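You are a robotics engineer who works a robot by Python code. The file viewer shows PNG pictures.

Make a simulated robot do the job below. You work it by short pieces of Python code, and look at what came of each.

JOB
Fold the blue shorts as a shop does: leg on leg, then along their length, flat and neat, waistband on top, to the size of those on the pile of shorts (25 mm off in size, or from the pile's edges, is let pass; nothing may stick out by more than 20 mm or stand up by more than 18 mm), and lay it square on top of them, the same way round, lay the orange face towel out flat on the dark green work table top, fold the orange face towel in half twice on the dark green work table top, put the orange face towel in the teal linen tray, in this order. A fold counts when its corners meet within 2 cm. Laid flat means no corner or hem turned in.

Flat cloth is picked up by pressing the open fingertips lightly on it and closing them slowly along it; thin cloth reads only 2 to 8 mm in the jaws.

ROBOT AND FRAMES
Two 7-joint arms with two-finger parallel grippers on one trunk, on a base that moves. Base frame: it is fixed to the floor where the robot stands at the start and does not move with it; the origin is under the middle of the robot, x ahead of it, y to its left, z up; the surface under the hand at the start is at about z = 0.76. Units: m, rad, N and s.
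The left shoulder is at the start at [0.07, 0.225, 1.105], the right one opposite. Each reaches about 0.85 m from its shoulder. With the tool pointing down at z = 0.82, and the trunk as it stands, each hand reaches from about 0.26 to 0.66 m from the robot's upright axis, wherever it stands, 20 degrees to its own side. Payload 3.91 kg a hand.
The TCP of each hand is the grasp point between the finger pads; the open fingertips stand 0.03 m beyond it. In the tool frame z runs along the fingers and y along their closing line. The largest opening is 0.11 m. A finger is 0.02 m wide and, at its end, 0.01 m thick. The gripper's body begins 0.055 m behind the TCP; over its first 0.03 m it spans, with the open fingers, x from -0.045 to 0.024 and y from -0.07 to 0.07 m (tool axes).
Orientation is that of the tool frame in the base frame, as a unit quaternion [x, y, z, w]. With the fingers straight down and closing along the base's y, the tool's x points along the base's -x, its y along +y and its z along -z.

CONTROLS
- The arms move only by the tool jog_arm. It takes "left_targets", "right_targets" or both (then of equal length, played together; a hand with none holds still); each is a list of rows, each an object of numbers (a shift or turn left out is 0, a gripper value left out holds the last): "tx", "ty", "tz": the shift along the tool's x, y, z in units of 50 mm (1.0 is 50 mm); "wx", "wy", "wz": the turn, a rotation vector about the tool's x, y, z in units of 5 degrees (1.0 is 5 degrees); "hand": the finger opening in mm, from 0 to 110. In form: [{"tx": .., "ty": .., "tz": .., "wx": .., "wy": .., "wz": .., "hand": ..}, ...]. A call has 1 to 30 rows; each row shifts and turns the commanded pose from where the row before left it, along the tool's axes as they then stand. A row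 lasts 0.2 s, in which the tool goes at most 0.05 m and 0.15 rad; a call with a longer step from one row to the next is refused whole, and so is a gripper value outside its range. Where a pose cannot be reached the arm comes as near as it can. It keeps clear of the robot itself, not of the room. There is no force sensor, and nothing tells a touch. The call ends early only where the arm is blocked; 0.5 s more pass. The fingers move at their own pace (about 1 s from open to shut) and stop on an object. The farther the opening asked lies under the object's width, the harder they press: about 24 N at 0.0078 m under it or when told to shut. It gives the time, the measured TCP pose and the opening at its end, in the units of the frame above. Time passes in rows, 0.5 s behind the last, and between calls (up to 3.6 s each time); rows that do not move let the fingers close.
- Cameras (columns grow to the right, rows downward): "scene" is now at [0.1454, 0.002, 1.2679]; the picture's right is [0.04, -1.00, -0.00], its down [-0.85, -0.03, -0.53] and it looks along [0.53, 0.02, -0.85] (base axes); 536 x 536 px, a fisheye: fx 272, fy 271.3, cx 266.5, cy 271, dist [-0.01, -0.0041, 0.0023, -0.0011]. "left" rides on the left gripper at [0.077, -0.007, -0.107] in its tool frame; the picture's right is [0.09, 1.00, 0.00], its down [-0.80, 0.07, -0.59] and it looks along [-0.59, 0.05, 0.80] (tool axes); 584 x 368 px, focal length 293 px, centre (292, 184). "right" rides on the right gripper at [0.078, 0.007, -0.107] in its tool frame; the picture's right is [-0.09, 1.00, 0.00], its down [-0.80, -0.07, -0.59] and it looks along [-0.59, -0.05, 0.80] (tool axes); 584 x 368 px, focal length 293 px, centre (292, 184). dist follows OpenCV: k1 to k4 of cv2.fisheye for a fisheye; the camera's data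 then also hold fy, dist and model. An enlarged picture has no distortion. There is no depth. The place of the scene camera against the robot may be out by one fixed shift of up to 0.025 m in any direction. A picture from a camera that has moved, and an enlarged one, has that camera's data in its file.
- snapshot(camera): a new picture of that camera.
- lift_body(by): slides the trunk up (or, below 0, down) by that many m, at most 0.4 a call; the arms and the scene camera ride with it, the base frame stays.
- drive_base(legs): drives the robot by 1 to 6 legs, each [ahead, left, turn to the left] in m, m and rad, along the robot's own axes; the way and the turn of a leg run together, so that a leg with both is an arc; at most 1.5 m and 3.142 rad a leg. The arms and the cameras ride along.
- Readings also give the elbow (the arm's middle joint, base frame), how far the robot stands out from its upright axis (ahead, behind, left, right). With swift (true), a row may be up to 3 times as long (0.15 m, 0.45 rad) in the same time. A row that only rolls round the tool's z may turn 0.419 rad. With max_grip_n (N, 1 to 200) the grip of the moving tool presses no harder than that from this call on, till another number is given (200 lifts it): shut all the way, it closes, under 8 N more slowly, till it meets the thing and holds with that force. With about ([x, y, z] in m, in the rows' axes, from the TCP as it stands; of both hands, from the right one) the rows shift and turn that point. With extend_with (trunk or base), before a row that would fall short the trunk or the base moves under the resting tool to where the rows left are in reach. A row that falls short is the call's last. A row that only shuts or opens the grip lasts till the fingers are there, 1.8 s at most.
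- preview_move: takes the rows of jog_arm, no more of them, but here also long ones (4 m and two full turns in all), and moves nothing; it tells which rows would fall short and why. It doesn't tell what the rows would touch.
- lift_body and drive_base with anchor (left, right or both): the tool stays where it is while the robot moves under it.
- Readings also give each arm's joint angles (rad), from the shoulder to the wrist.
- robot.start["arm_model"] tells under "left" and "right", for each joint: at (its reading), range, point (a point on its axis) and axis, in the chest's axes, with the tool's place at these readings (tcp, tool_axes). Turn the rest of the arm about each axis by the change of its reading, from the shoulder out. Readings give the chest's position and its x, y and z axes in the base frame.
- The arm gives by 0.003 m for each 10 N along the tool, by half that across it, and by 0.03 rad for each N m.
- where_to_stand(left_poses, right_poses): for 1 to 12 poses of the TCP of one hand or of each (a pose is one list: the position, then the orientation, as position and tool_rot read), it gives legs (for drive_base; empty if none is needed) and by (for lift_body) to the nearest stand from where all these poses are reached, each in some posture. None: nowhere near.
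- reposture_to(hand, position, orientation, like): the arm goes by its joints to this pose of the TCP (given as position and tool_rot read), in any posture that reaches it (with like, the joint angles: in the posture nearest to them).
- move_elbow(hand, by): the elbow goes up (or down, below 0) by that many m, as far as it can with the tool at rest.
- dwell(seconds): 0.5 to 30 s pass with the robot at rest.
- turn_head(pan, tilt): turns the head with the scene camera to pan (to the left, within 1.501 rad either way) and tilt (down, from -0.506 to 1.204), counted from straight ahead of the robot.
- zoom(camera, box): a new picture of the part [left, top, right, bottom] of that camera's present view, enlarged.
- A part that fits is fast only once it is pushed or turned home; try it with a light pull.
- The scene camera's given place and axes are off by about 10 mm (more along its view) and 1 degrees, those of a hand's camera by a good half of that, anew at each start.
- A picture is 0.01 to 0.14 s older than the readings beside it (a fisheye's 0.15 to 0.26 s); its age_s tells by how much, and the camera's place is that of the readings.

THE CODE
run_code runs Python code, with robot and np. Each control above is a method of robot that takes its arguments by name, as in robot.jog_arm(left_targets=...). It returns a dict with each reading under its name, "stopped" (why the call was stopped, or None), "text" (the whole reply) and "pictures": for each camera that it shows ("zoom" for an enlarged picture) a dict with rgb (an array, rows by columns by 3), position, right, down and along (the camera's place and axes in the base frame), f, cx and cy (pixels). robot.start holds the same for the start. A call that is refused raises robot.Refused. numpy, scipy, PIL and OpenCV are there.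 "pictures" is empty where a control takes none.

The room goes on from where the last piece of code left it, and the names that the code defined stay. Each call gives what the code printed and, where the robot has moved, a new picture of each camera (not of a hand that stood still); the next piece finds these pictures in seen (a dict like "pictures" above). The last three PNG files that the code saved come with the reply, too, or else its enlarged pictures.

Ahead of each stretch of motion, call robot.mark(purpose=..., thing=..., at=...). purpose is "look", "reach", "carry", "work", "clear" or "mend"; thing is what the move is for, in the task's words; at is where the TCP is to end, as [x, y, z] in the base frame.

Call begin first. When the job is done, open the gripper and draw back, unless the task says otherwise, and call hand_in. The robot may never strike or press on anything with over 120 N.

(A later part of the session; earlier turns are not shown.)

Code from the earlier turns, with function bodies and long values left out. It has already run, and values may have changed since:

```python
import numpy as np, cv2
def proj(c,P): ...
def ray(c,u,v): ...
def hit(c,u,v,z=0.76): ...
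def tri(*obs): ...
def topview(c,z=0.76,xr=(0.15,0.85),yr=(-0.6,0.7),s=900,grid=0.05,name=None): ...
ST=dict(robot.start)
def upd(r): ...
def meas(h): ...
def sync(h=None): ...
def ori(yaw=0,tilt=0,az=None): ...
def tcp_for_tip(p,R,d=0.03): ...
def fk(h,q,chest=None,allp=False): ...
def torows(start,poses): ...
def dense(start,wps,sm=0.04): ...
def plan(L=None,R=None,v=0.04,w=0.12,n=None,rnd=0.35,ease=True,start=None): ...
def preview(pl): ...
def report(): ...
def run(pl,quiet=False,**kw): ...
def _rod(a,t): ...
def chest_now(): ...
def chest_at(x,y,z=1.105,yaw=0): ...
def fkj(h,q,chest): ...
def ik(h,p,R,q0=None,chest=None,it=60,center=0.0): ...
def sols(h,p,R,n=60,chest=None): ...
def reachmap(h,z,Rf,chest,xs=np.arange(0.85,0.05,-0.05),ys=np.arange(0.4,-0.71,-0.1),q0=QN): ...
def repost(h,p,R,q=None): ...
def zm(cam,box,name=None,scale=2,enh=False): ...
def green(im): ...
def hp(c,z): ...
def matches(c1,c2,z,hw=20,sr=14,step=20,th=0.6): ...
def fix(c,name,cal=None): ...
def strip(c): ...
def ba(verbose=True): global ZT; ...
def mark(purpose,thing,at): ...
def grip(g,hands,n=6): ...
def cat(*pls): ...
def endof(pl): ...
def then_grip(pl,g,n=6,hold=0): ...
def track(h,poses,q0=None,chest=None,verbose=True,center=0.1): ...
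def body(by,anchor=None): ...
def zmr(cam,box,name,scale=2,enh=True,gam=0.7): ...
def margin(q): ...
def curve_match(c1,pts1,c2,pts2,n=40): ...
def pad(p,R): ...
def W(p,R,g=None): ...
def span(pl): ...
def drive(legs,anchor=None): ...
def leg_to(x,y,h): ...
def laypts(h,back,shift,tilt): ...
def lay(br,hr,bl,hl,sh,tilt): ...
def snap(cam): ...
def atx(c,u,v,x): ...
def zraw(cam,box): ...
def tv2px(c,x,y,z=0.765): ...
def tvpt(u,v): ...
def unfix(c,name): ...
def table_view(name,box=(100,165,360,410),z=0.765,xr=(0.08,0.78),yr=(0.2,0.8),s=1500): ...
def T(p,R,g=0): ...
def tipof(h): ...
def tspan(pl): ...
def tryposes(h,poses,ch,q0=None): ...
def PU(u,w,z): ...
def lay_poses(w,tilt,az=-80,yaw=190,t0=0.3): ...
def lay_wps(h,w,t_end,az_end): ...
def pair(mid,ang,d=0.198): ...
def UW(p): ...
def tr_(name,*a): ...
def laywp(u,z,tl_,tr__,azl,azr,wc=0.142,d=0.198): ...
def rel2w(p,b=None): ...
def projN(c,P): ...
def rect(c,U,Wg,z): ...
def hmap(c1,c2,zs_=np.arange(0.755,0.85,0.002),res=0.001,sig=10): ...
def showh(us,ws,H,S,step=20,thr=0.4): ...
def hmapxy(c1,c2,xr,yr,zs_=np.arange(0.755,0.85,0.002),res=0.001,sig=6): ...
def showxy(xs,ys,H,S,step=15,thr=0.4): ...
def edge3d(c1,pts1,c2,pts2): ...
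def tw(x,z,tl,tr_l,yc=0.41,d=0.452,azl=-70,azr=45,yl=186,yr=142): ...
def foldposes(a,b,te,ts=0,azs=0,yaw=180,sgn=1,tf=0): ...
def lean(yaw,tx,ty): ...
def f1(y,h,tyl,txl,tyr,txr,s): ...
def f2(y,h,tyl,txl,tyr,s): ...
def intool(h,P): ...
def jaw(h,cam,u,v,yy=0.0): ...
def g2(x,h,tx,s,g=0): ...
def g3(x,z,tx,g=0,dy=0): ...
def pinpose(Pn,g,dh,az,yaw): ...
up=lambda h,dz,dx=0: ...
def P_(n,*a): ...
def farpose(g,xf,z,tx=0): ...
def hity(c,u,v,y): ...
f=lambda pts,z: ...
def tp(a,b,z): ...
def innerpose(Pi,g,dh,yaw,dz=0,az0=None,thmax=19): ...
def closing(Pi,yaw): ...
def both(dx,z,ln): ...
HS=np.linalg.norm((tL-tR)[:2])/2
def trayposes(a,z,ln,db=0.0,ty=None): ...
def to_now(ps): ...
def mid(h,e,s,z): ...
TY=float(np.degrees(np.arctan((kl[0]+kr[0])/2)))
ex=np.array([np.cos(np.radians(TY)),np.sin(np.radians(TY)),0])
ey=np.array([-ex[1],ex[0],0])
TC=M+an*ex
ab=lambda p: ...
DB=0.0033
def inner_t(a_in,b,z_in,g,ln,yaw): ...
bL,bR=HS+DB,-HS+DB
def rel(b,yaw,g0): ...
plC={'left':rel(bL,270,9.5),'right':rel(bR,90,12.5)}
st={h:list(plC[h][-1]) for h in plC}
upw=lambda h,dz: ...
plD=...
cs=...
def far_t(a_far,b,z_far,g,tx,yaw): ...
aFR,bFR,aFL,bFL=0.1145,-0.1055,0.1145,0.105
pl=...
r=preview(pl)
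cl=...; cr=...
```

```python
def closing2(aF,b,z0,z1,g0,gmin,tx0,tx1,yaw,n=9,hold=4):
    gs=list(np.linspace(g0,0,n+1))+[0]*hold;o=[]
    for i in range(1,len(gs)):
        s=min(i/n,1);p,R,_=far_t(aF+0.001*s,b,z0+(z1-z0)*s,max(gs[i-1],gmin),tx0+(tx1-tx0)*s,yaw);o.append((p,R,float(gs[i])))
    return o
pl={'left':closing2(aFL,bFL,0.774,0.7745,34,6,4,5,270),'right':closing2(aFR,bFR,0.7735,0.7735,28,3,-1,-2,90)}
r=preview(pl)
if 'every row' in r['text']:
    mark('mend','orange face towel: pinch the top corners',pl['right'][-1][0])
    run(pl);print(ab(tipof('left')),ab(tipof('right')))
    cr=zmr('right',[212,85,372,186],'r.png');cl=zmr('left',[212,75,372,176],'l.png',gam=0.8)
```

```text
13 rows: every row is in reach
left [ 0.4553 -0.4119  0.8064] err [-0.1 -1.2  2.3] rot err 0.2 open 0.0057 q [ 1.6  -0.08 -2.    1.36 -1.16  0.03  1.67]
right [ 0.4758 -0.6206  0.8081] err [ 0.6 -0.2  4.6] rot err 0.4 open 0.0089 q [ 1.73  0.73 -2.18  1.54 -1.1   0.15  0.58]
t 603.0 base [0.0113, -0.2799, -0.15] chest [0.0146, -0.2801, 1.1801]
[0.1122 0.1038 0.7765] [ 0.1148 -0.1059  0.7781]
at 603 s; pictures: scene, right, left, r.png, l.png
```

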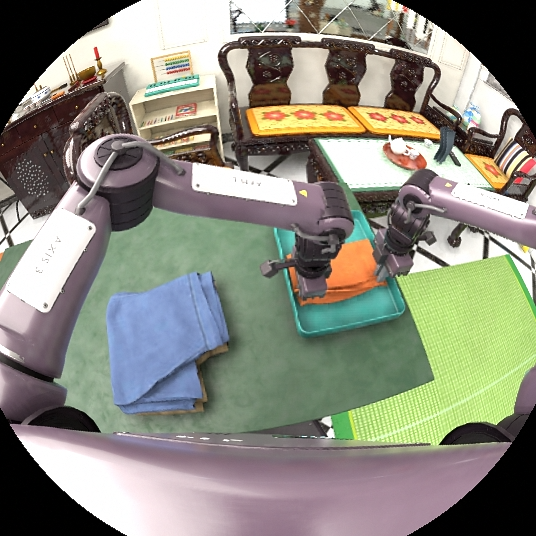

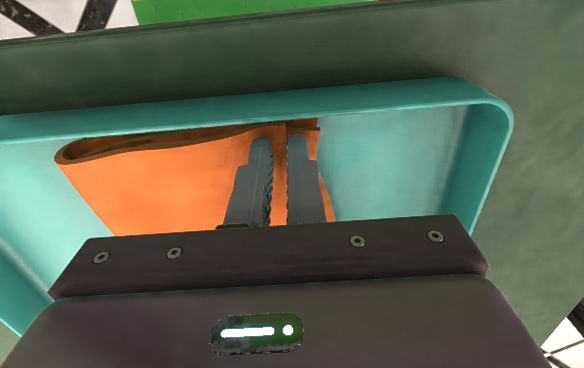

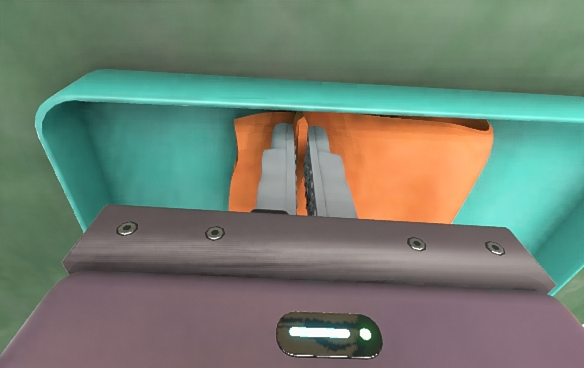

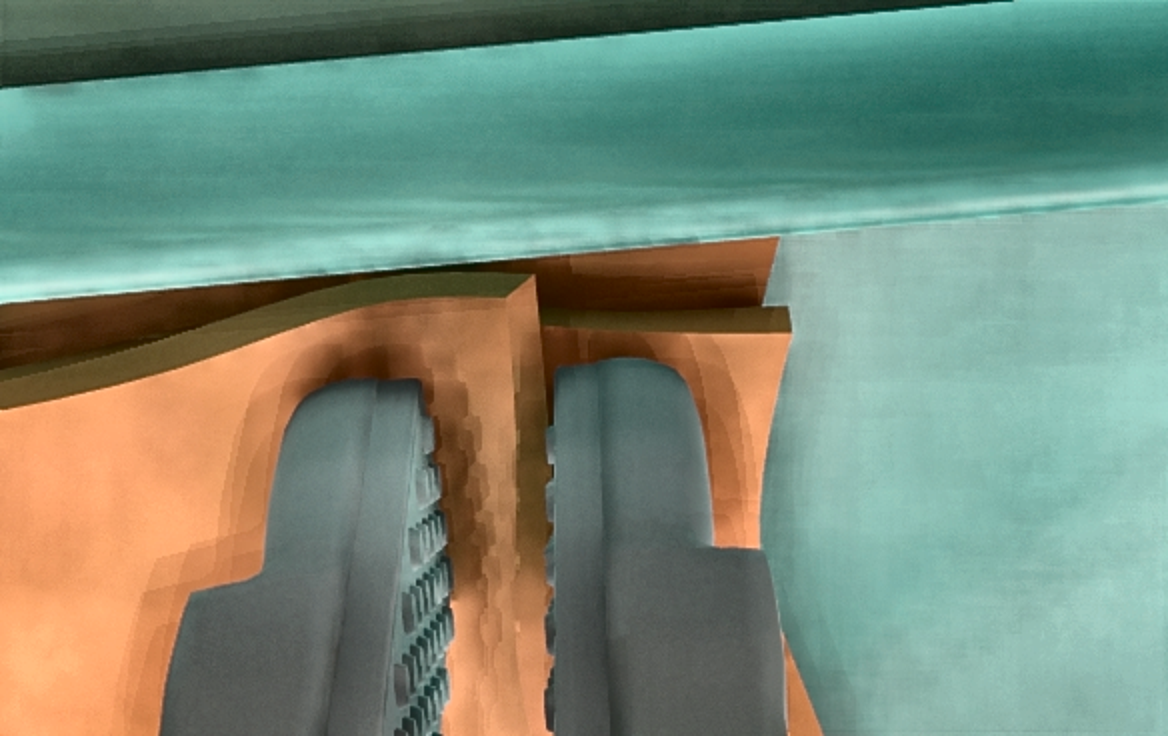

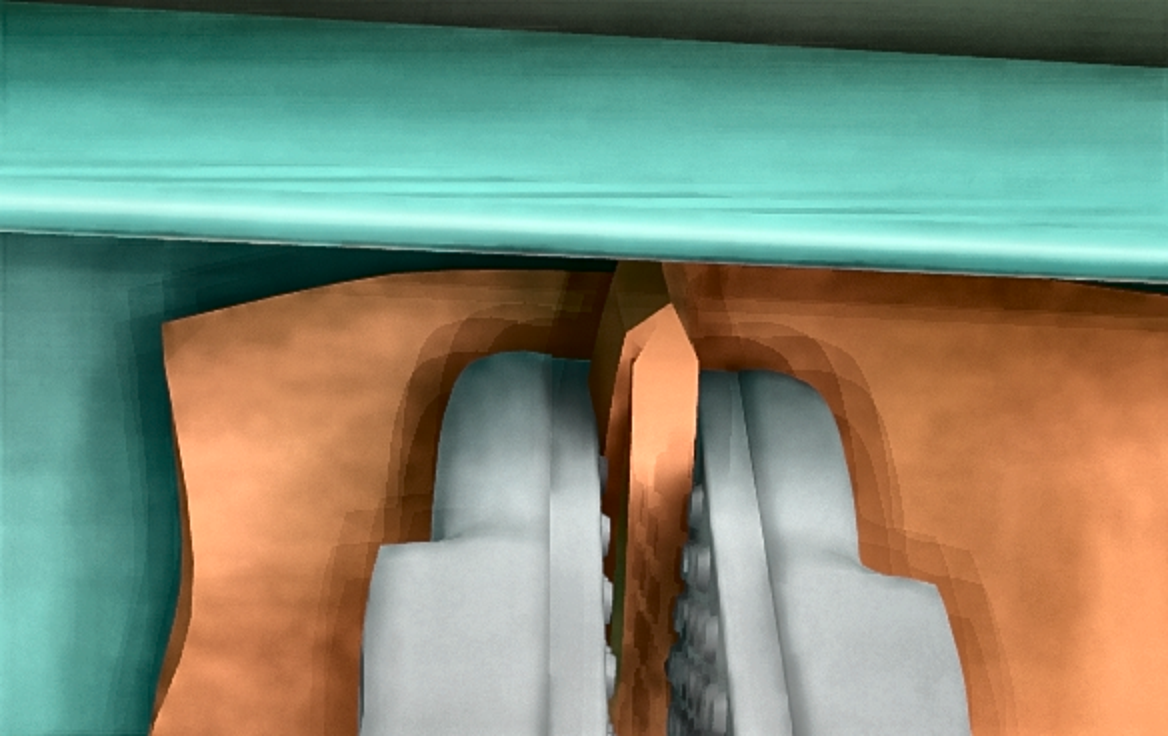

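```python
def tt(a,b,z,tx,yaw,g=0): return T(tp(a,b,z),ori(yaw+TY,tx,TY),g)
pl=plan(L=[tt(0.112,0.105,0.784,6,270),tt(0.111,0.103,0.799,22,270),tt(0.101,0.099,0.798,33,270)],
        R=[tt(0.1135,-0.1055,0.784,0,90),tt(0.112,-0.1055,0.801,22,90),tt(0.097,-0.1055,0.800,35,90)],v=[0.004,0.005,0.004],w=0.09)
r=preview(pl)
if 'every row' in r['text']:
    mark('mend','orange face towel: draw the top corners onto the others',pl['right'][-1][0])
    run(pl);print(ab(tipof('left')),ab(tipof('right')))
    cr=zmr('right',[110,50,390,226],'r.png');cl=zmr('left',[190,40,470,216],'l.png',gam=0.8)
    cs=zmr('scene',[270,230,420,370],'s.png')
```

```text
14 rows: every row is in reach
left [ 0.4307 -0.4186  0.823 ] err [ 0.  -0.1 -0.2] rot err 0.3 open 0.0052 q [ 1.68 -0.27 -2.08  1.59 -1.32 -0.41  2.12]
right [ 0.441  -0.6221  0.8262] err [1.  0.7 1.6] rot err 0.1 open 0.0029 q [ 1.65  1.34 -2.18  2.11 -0.49 -0.49  0.27]
t 606.3 base [0.0113, -0.2799, -0.15] chest [0.0155, -0.2823, 1.1779]
[0.101  0.0988 0.7978] [ 0.0981 -0.1048  0.8016]
at 606 s; pictures: scene, right, left, r.png, l.png, s.png
```

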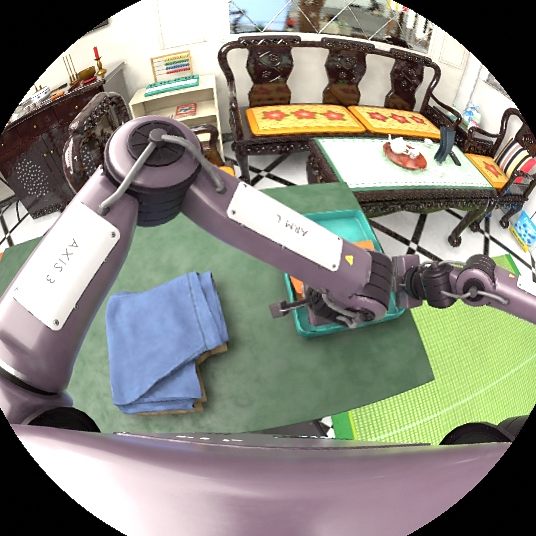

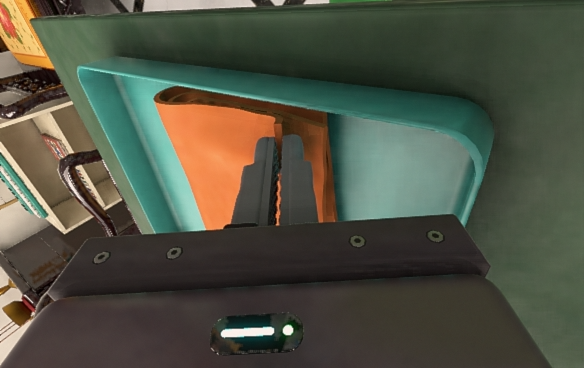

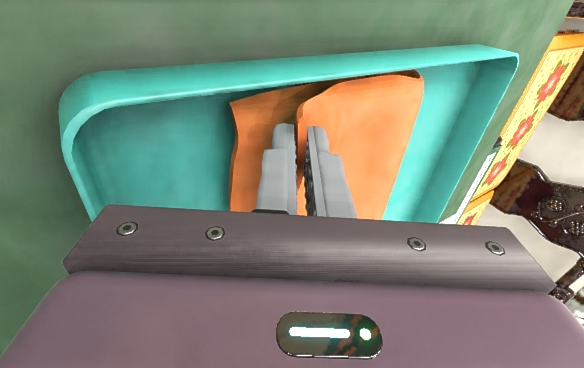

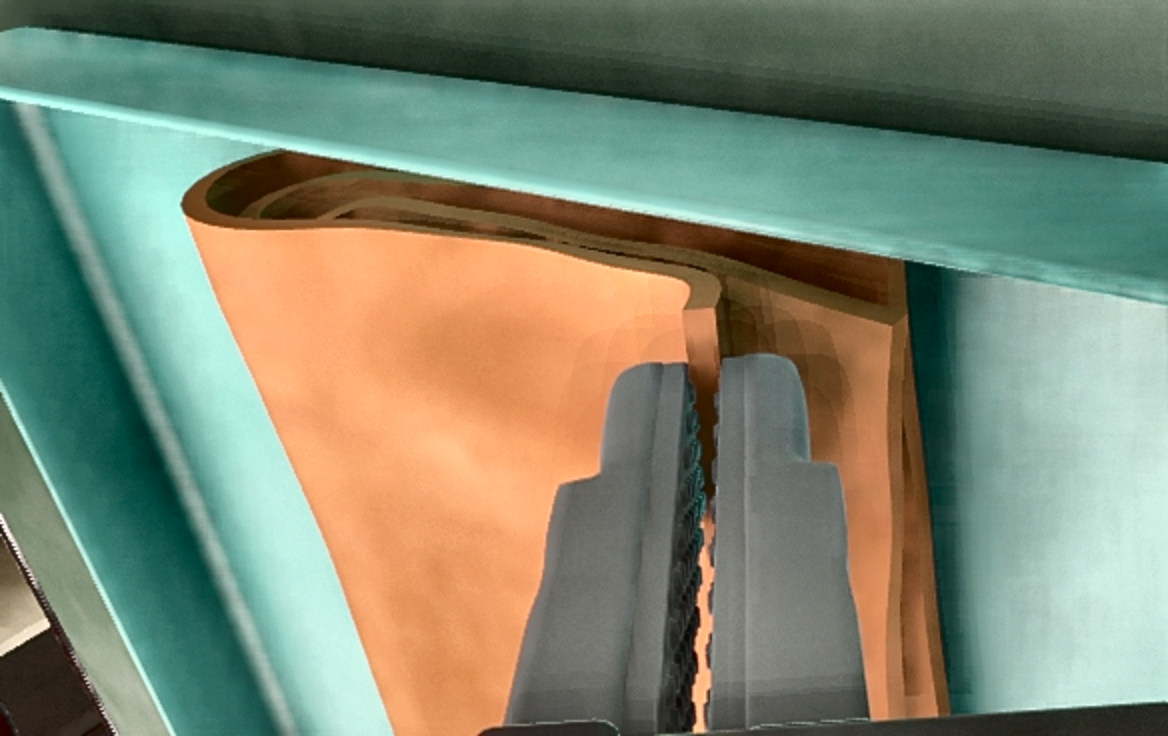

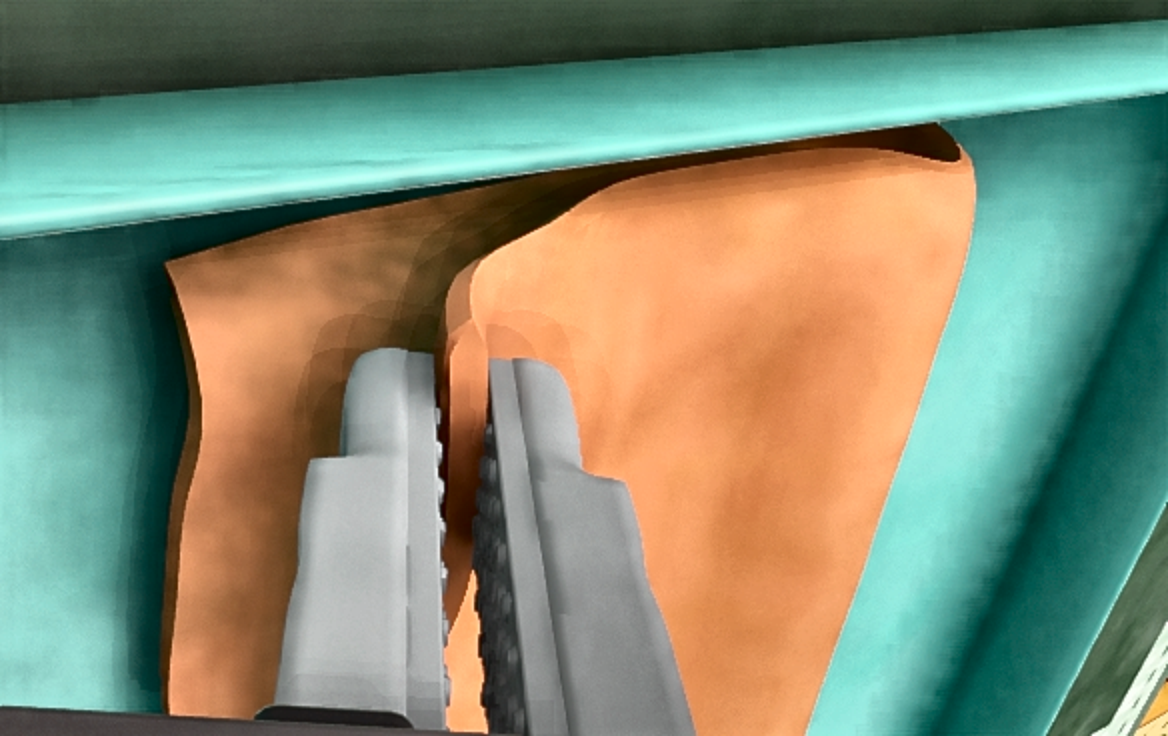

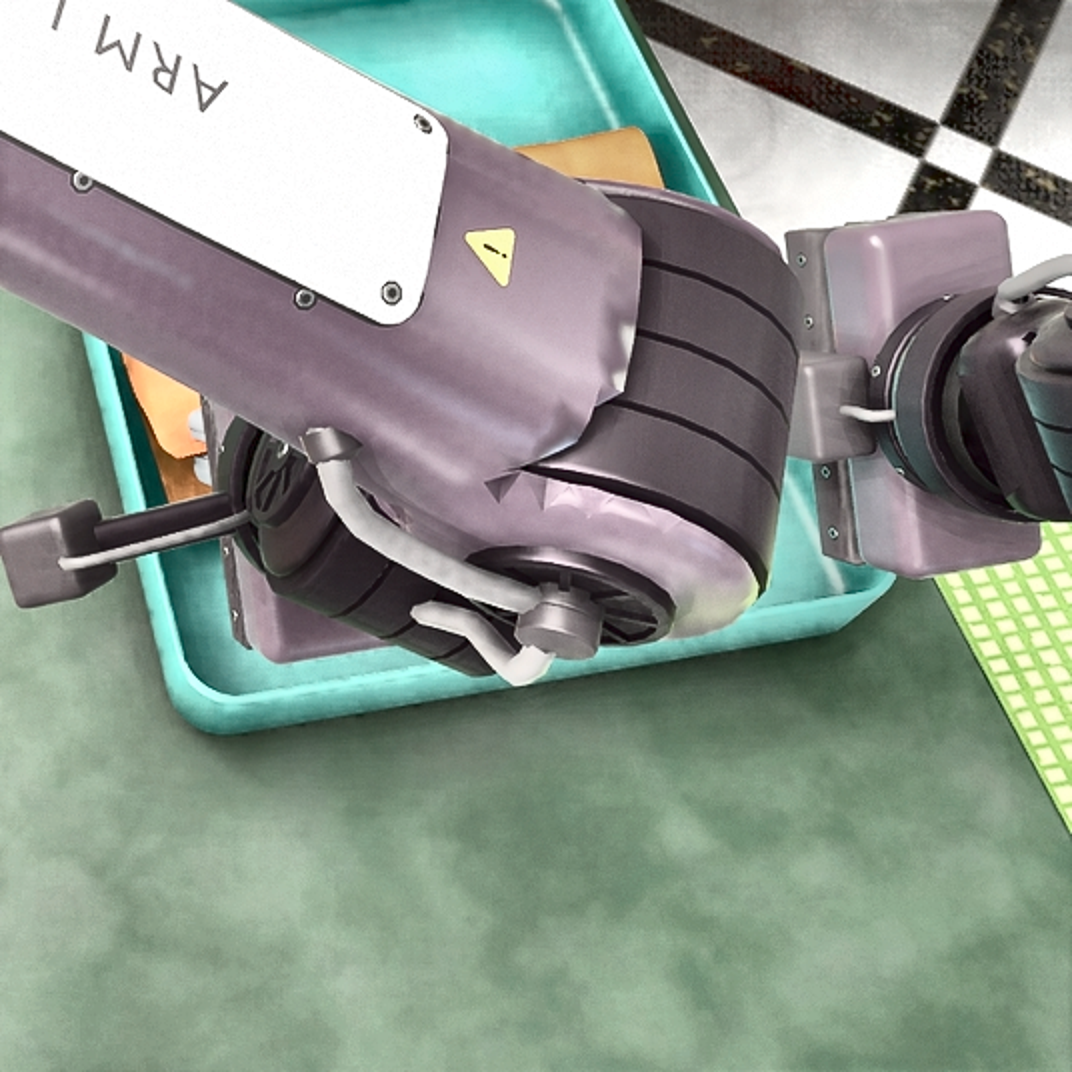

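```python
def hitb(c,u,v,b):
    d=ray(c,u,v);p=c['position'];s=(b-(p-TC)@ey)/(d@ey);return p+s*d
for nm,c,(u,v,z) in(('it',cr,(905,316,0.778)),('b2 edge',cr,(904,262,0.773)),('llow',cl,(166,262,0.766))):
    print(nm,[ab(hit(c,u,v,z+d)) for d in(-0.003,0,0.003)])
print('ot',[ab(hitb(cr,u,v,-0.1215)) for u,v in[(700,309),(708,285),(680,272),(600,256),(480,236),(340,224),(230,224),(183,205)]])
print('ltop',[ab(hitb(cl,u,v,0.115)) for u,v in[(470,320),(480,260),(560,212),(620,182),(800,150),(960,160)]])
print(ST['right_elbow'],ST['left_elbow'])
```

```text
it [array([ 0.0804, -0.1132,  0.775 ]), array([ 0.0787, -0.1148,  0.778 ]), array([ 0.0771, -0.1163,  0.781 ])]
b2 edge [array([ 0.0832, -0.1188,  0.77  ]), array([ 0.0816, -0.1202,  0.773 ]), array([ 0.0799, -0.1216,  0.776 ])]
llow [array([0.0779, 0.1127, 0.763 ]), array([0.0766, 0.114 , 0.766 ]), array([0.0753, 0.1152, 0.769 ])]
ot [array([ 0.0968, -0.1215,  0.7999]), array([ 0.1004, -0.1215,  0.7932]), array([ 0.1067, -0.1215,  0.7911]), array([ 0.1213, -0.1215,  0.7911]), array([ 0.1443, -0.1215,  0.7924]), array([ 0.1705, -0.1215,  0.7978]), array([ 0.189 , -0.1215,  0.8054]), array([ 0.2059, -0.1215,  0.8027])]
ltop [array([0.1021, 0.115 , 0.7994]), array([0.1152, 0.115 , 0.7834]), array([0.1388, 0.115 , 0.7717]), array([0.1581, 0.115 , 0.7635]), array([0.2051, 0.115 , 0.7605]), array([0.2326, 0.115 , 0.7758])]
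[0.0929, -0.8071, 1.174] [0.3807, -0.2023, 1.2]
at 606 s; pictures: none, as the robot has not moved
```

```python
pl=plan(L=[tt(0.094,0.097,0.793,35,270),tt(0.094,0.097,0.785,35,270)],
        R=[tt(0.081,-0.1055,0.795,37,90),tt(0.0825,-0.1055,0.7865,37,90)],v=[0.004,0.004],w=0.09)
r=preview(pl)
if 'every row' in r['text']:
    mark('mend','orange face towel: draw the top corners onto the others',pl['right'][-1][0])
    run(pl);print(ab(tipof('left')),ab(tipof('right')))
    cr=zmr('right',[110,50,390,226],'r.png');cl=zmr('left',[190,40,470,216],'l.png',gam=0.8)
```

```text
8 rows: every row is in reach
left [ 0.4248 -0.4214  0.8104] err [ 1.8 -0.4  0.8] rot err 0.3 open 0.0052 q [ 1.65 -0.31 -2.11  1.57 -1.33 -0.45  2.16]
right [ 0.4252 -0.6234  0.8126] err [0.5 0.5 2.1] rot err 0.4 open 0.0029 q [ 1.54  1.39 -2.15  2.14 -0.36 -0.52  0.16]
t 608.3 base [0.0113, -0.2799, -0.15] chest [0.0157, -0.2811, 1.178]
[0.0957 0.0964 0.7858] [ 0.0831 -0.1052  0.7887]
at 608 s; pictures: scene, right, left, r.png, l.png
```

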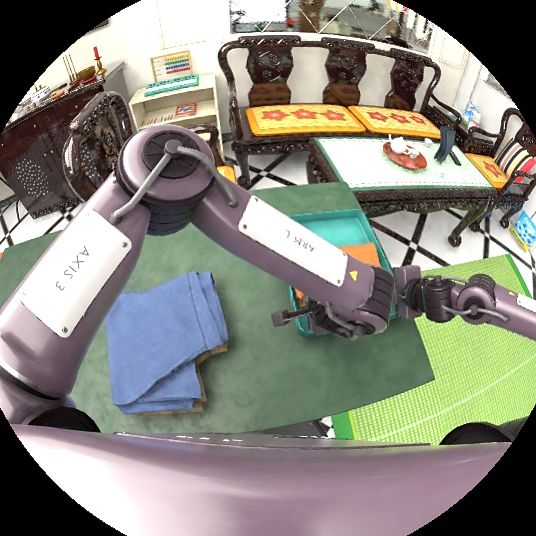

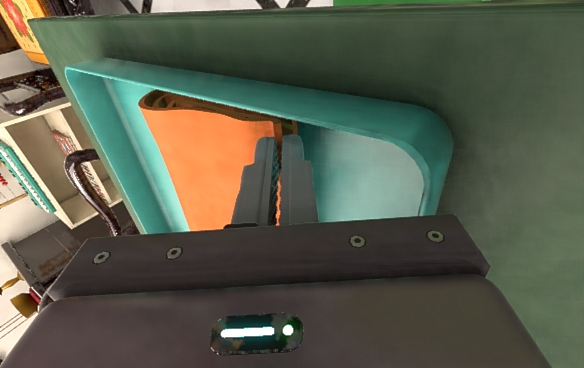

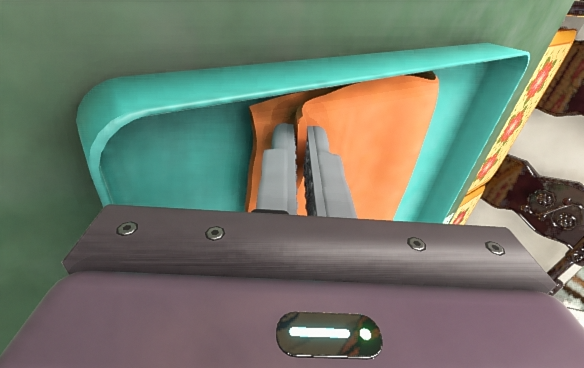

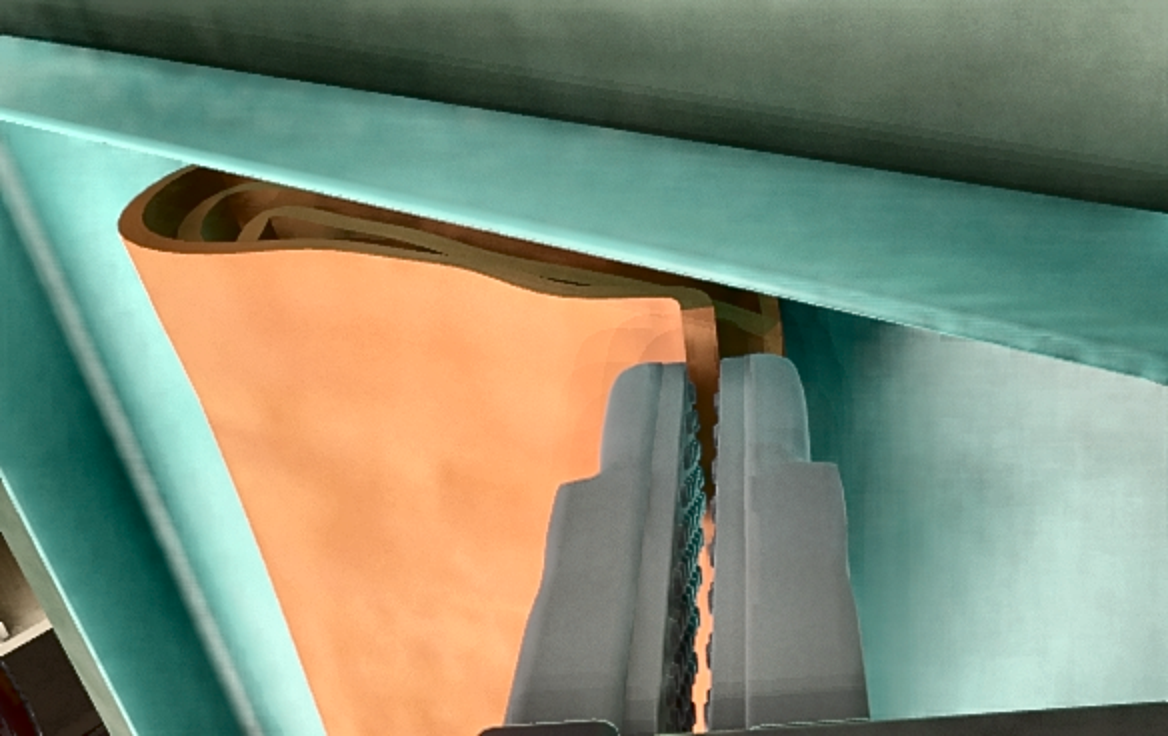

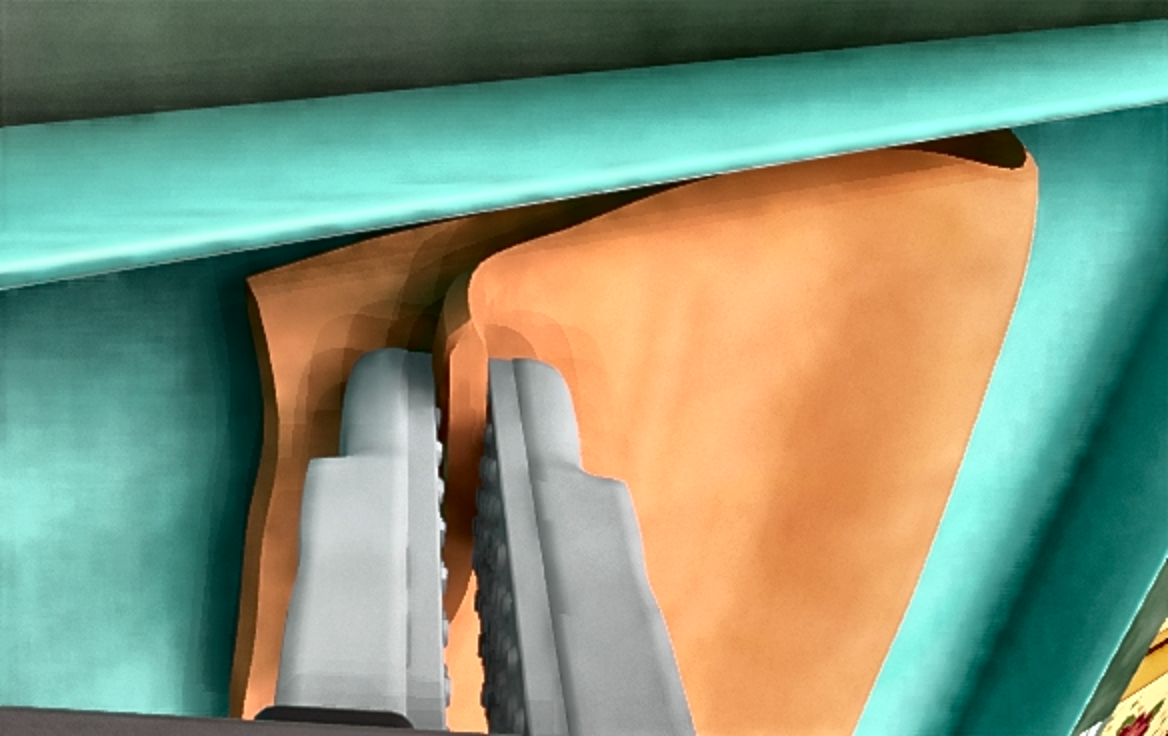

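```python
for nm,c,(u,v,z) in(('it',cr,(778,322,0.779)),('llow',cl,(247,280,0.766))):
    print(nm,[ab(hit(c,u,v,z+d)) for d in(-0.003,0,0.003)])
print('ot',[ab(hitb(cr,u,v,-0.1215)) for u,v in[(698,308),(695,295),(640,292),(560,287),(460,262),(340,245),(190,248),(120,228)]])
print('ltop',[ab(hitb(cl,u,v,b)) for (u,v),b in[((470,320),0.112),((480,262),0.116)]])
c3=zmr('left',[240,85,340,148],'l2.png',gam=0.7)
```

```text
it [array([ 0.0779, -0.1136,  0.776 ]), array([ 0.0756, -0.1153,  0.779 ]), array([ 0.0733, -0.117 ,  0.782 ])]
llow [array([0.0772, 0.1118, 0.763 ]), array([0.0756, 0.1132, 0.766 ]), array([0.0739, 0.1146, 0.769 ])]
ot [array([ 0.0789, -0.1215,  0.791 ]), array([ 0.0818, -0.1215,  0.788 ]), array([ 0.0891, -0.1215,  0.7904]), array([ 0.1001, -0.1215,  0.794 ]), array([ 0.1199, -0.1215,  0.7938]), array([ 0.1425, -0.1215,  0.7972]), array([ 0.1644, -0.1215,  0.8086]), array([ 0.1844, -0.1215,  0.8085])]
ltop [array([0.096 , 0.112 , 0.7855]), array([0.1022, 0.116 , 0.7788])]
at 608 s; pictures: l2.png
```

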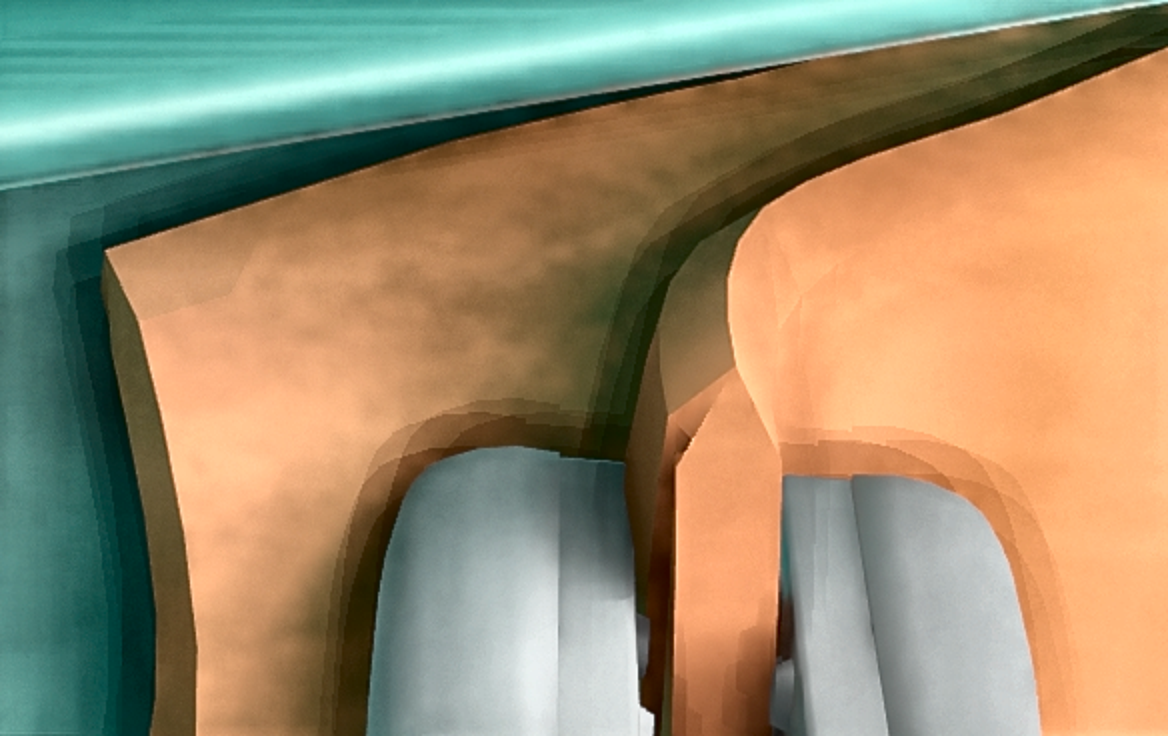

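```python
pA=plan(L=[tt(0.090,0.0965,0.785,35,270)],R=[tt(0.083,-0.1055,0.786,37,90)],n=2,ease=False)
pA=then_grip(pA,{'left':17,'right':14},n=2,hold=2)
st={h:list(pA[h][-1]) for h in pA}
pB=plan(L=[tt(0.076,0.0985,0.7855,28,270,17),tt(0.066,0.0995,0.792,22,270,17),tt(0.085,0.104,0.835,0,270,17)],
        R=[tt(0.077,-0.1055,0.797,33,90,14),tt(0.074,-0.106,0.808,25,90,14),tt(0.085,-0.108,0.835,0,90,14)],v=[0.006,0.008,0.02],w=0.1,start=st)
pl=cat(pA,pB)
r=preview(pl)
if 'every row' in r['text']:
    mark('clear','orange face towel',pl['right'][-1][0])
    run(pl);print(ab(tipof('left')),ab(tipof('right')))
    cr=zmr('right',[90,40,370,216],'r.png');cl=zmr('left',[210,30,490,206],'l.png',gam=0.8)
    cs=zmr('scene',[270,230,420,370],'s.png')
```

```text
16 rows: every row is in reach
left [ 0.4317 -0.4145  0.8655] err [ 1.  -1.   0.5] rot err 0.3 open 0.0176 q [ 1.73 -0.04 -1.92  1.48 -1.23  0.18  1.74]
right [ 0.4456 -0.6262  0.8649] err [ 0.2 -1.2 -0.1] rot err 0.3 open 0.0141 q [ 1.77  0.93 -1.99  1.75 -1.29  0.07  0.58]
t 612.2 base [0.0113, -0.2799, -0.15] chest [0.0164, -0.2813, 1.1782]
[0.086  0.1028 0.8355] [ 0.0852 -0.1091  0.8349]
at 612 s; pictures: scene, right, left, r.png, l.png, s.png
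```

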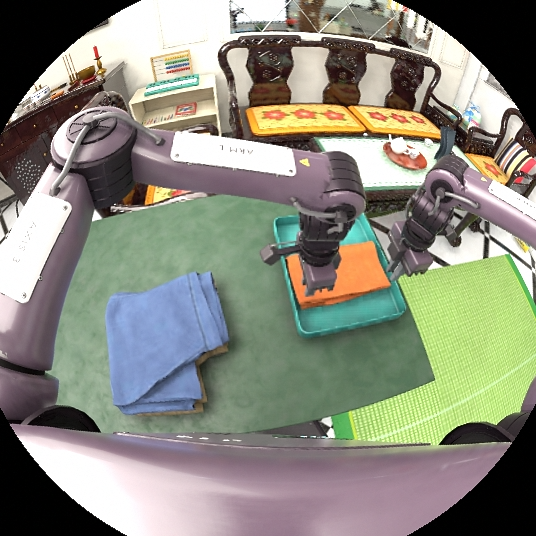

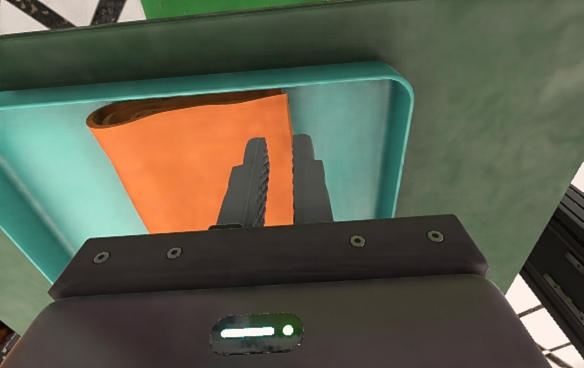

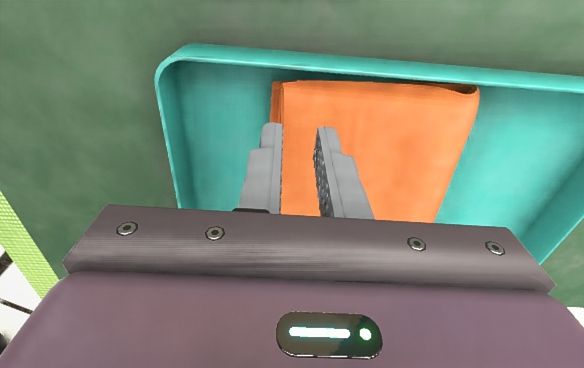

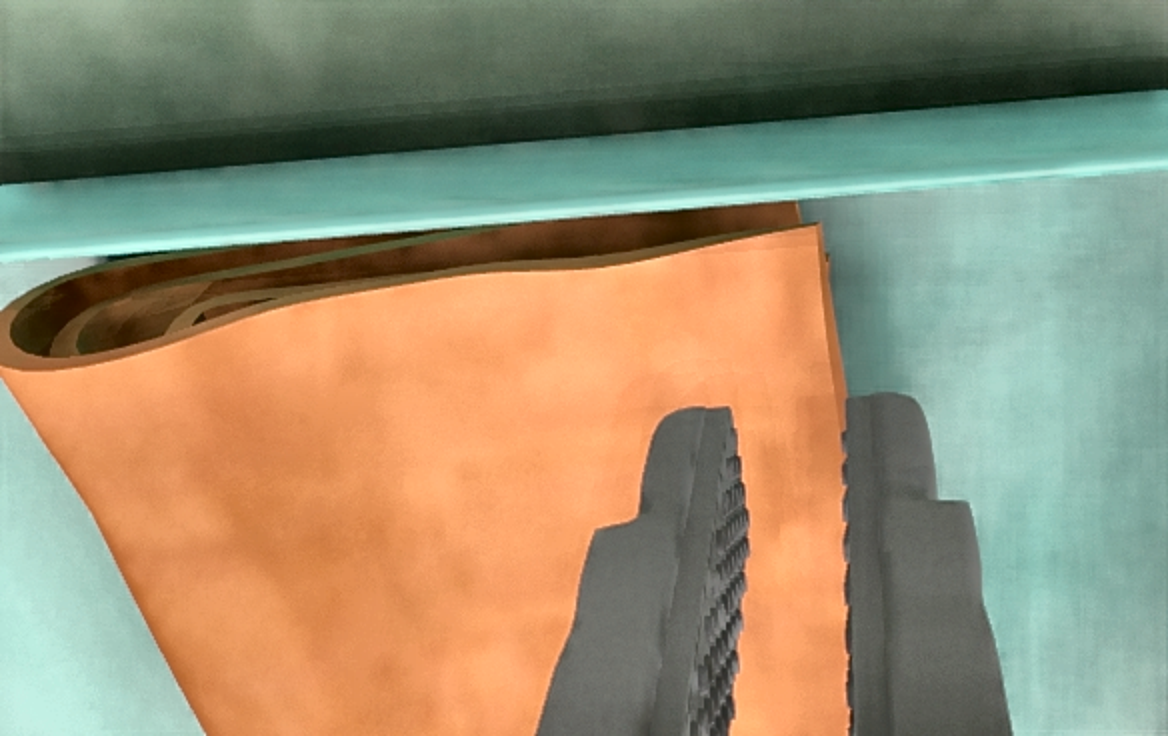

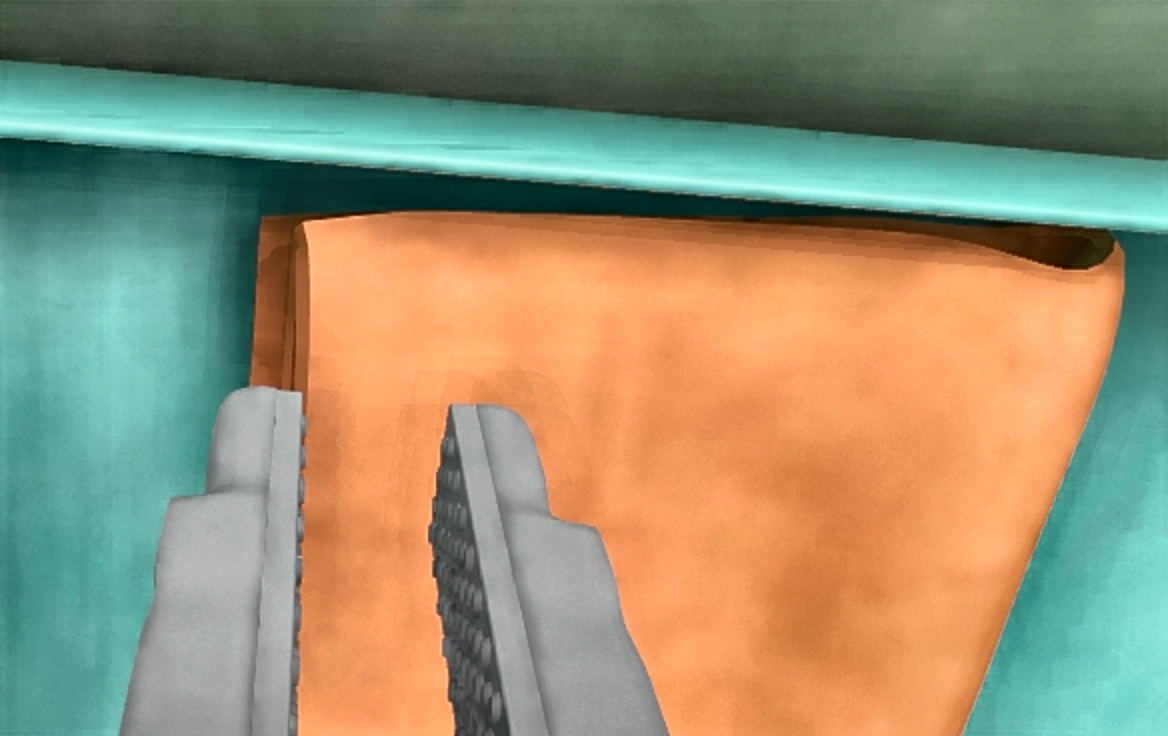

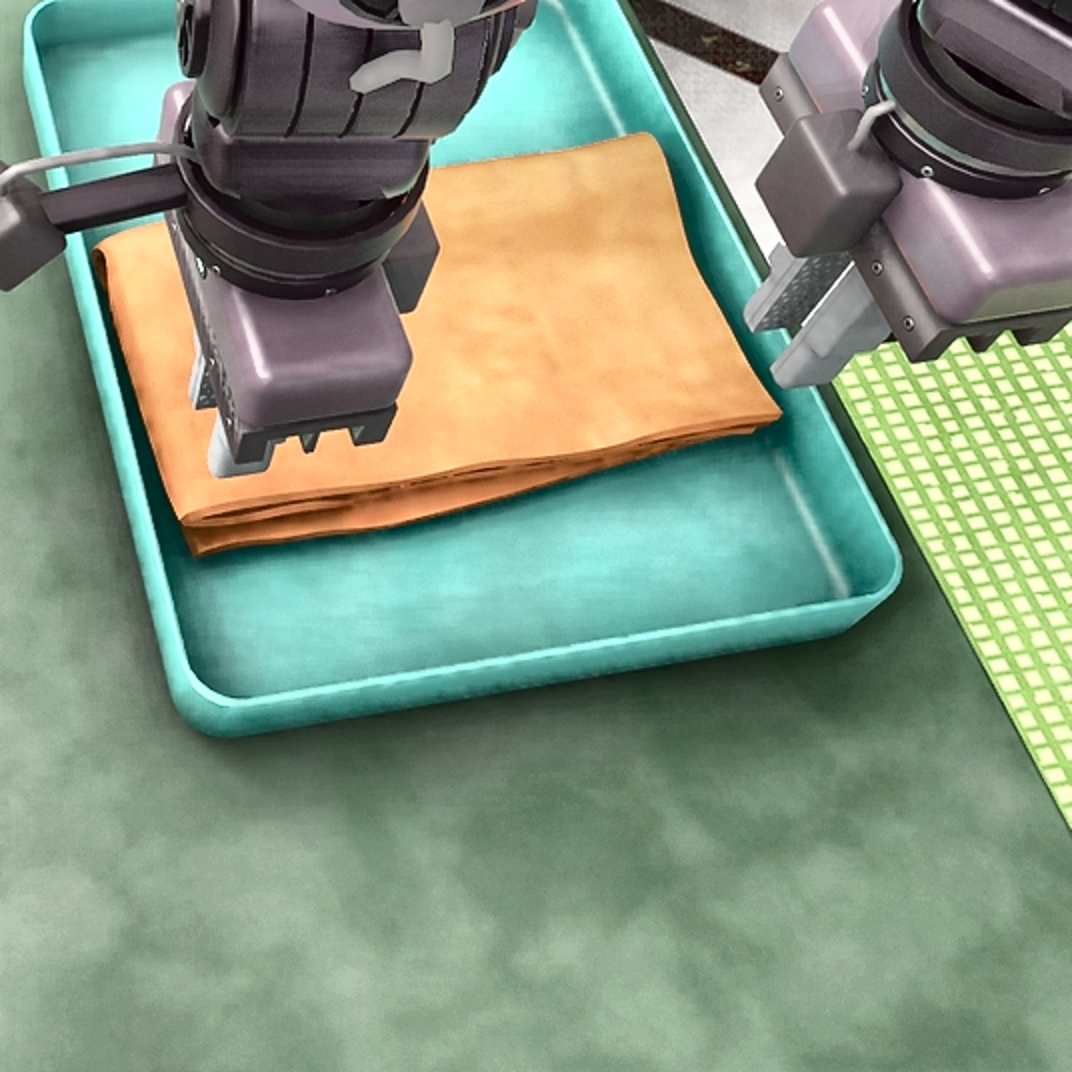

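```python
for n,a_,b_ in(('ot',(cs,782,415),(cr,820,224)),('it',(cs,758,430),(cr,830,256)),('ltop',(cs,181,522),(cl,300,222)),('llow',(cs,195,557),(cl,262,216))):
    p,e=tri(a_,b_);print(n,ab(p),e)
print('b2',[ab(hit(cr,798,202,z)) for z in(0.77,0.775)])
c3=zmr('scene',[290,287,320,314],'s2.png',gam=0.8)
c4=zmr('scene',[374,274,400,298],'s3.png',gam=0.7)
c5=zmr('right',[255,75,315,113],'r2.png',gam=0.55)
```

```text
ot [ 0.078  -0.1238  0.7896] [0.0004 0.0004]
it [ 0.0768 -0.1161  0.7826] [0.0007 0.0007]
ltop [0.0771 0.1163 0.7799] [0.0007 0.0007]
llow [0.0704 0.1103 0.7597] [0.0008 0.0008]
b2 [array([ 0.0824, -0.1212,  0.77  ]), array([ 0.0822, -0.1228,  0.775 ])]
at 612 s; pictures: s2.png, s3.png, r2.png
```

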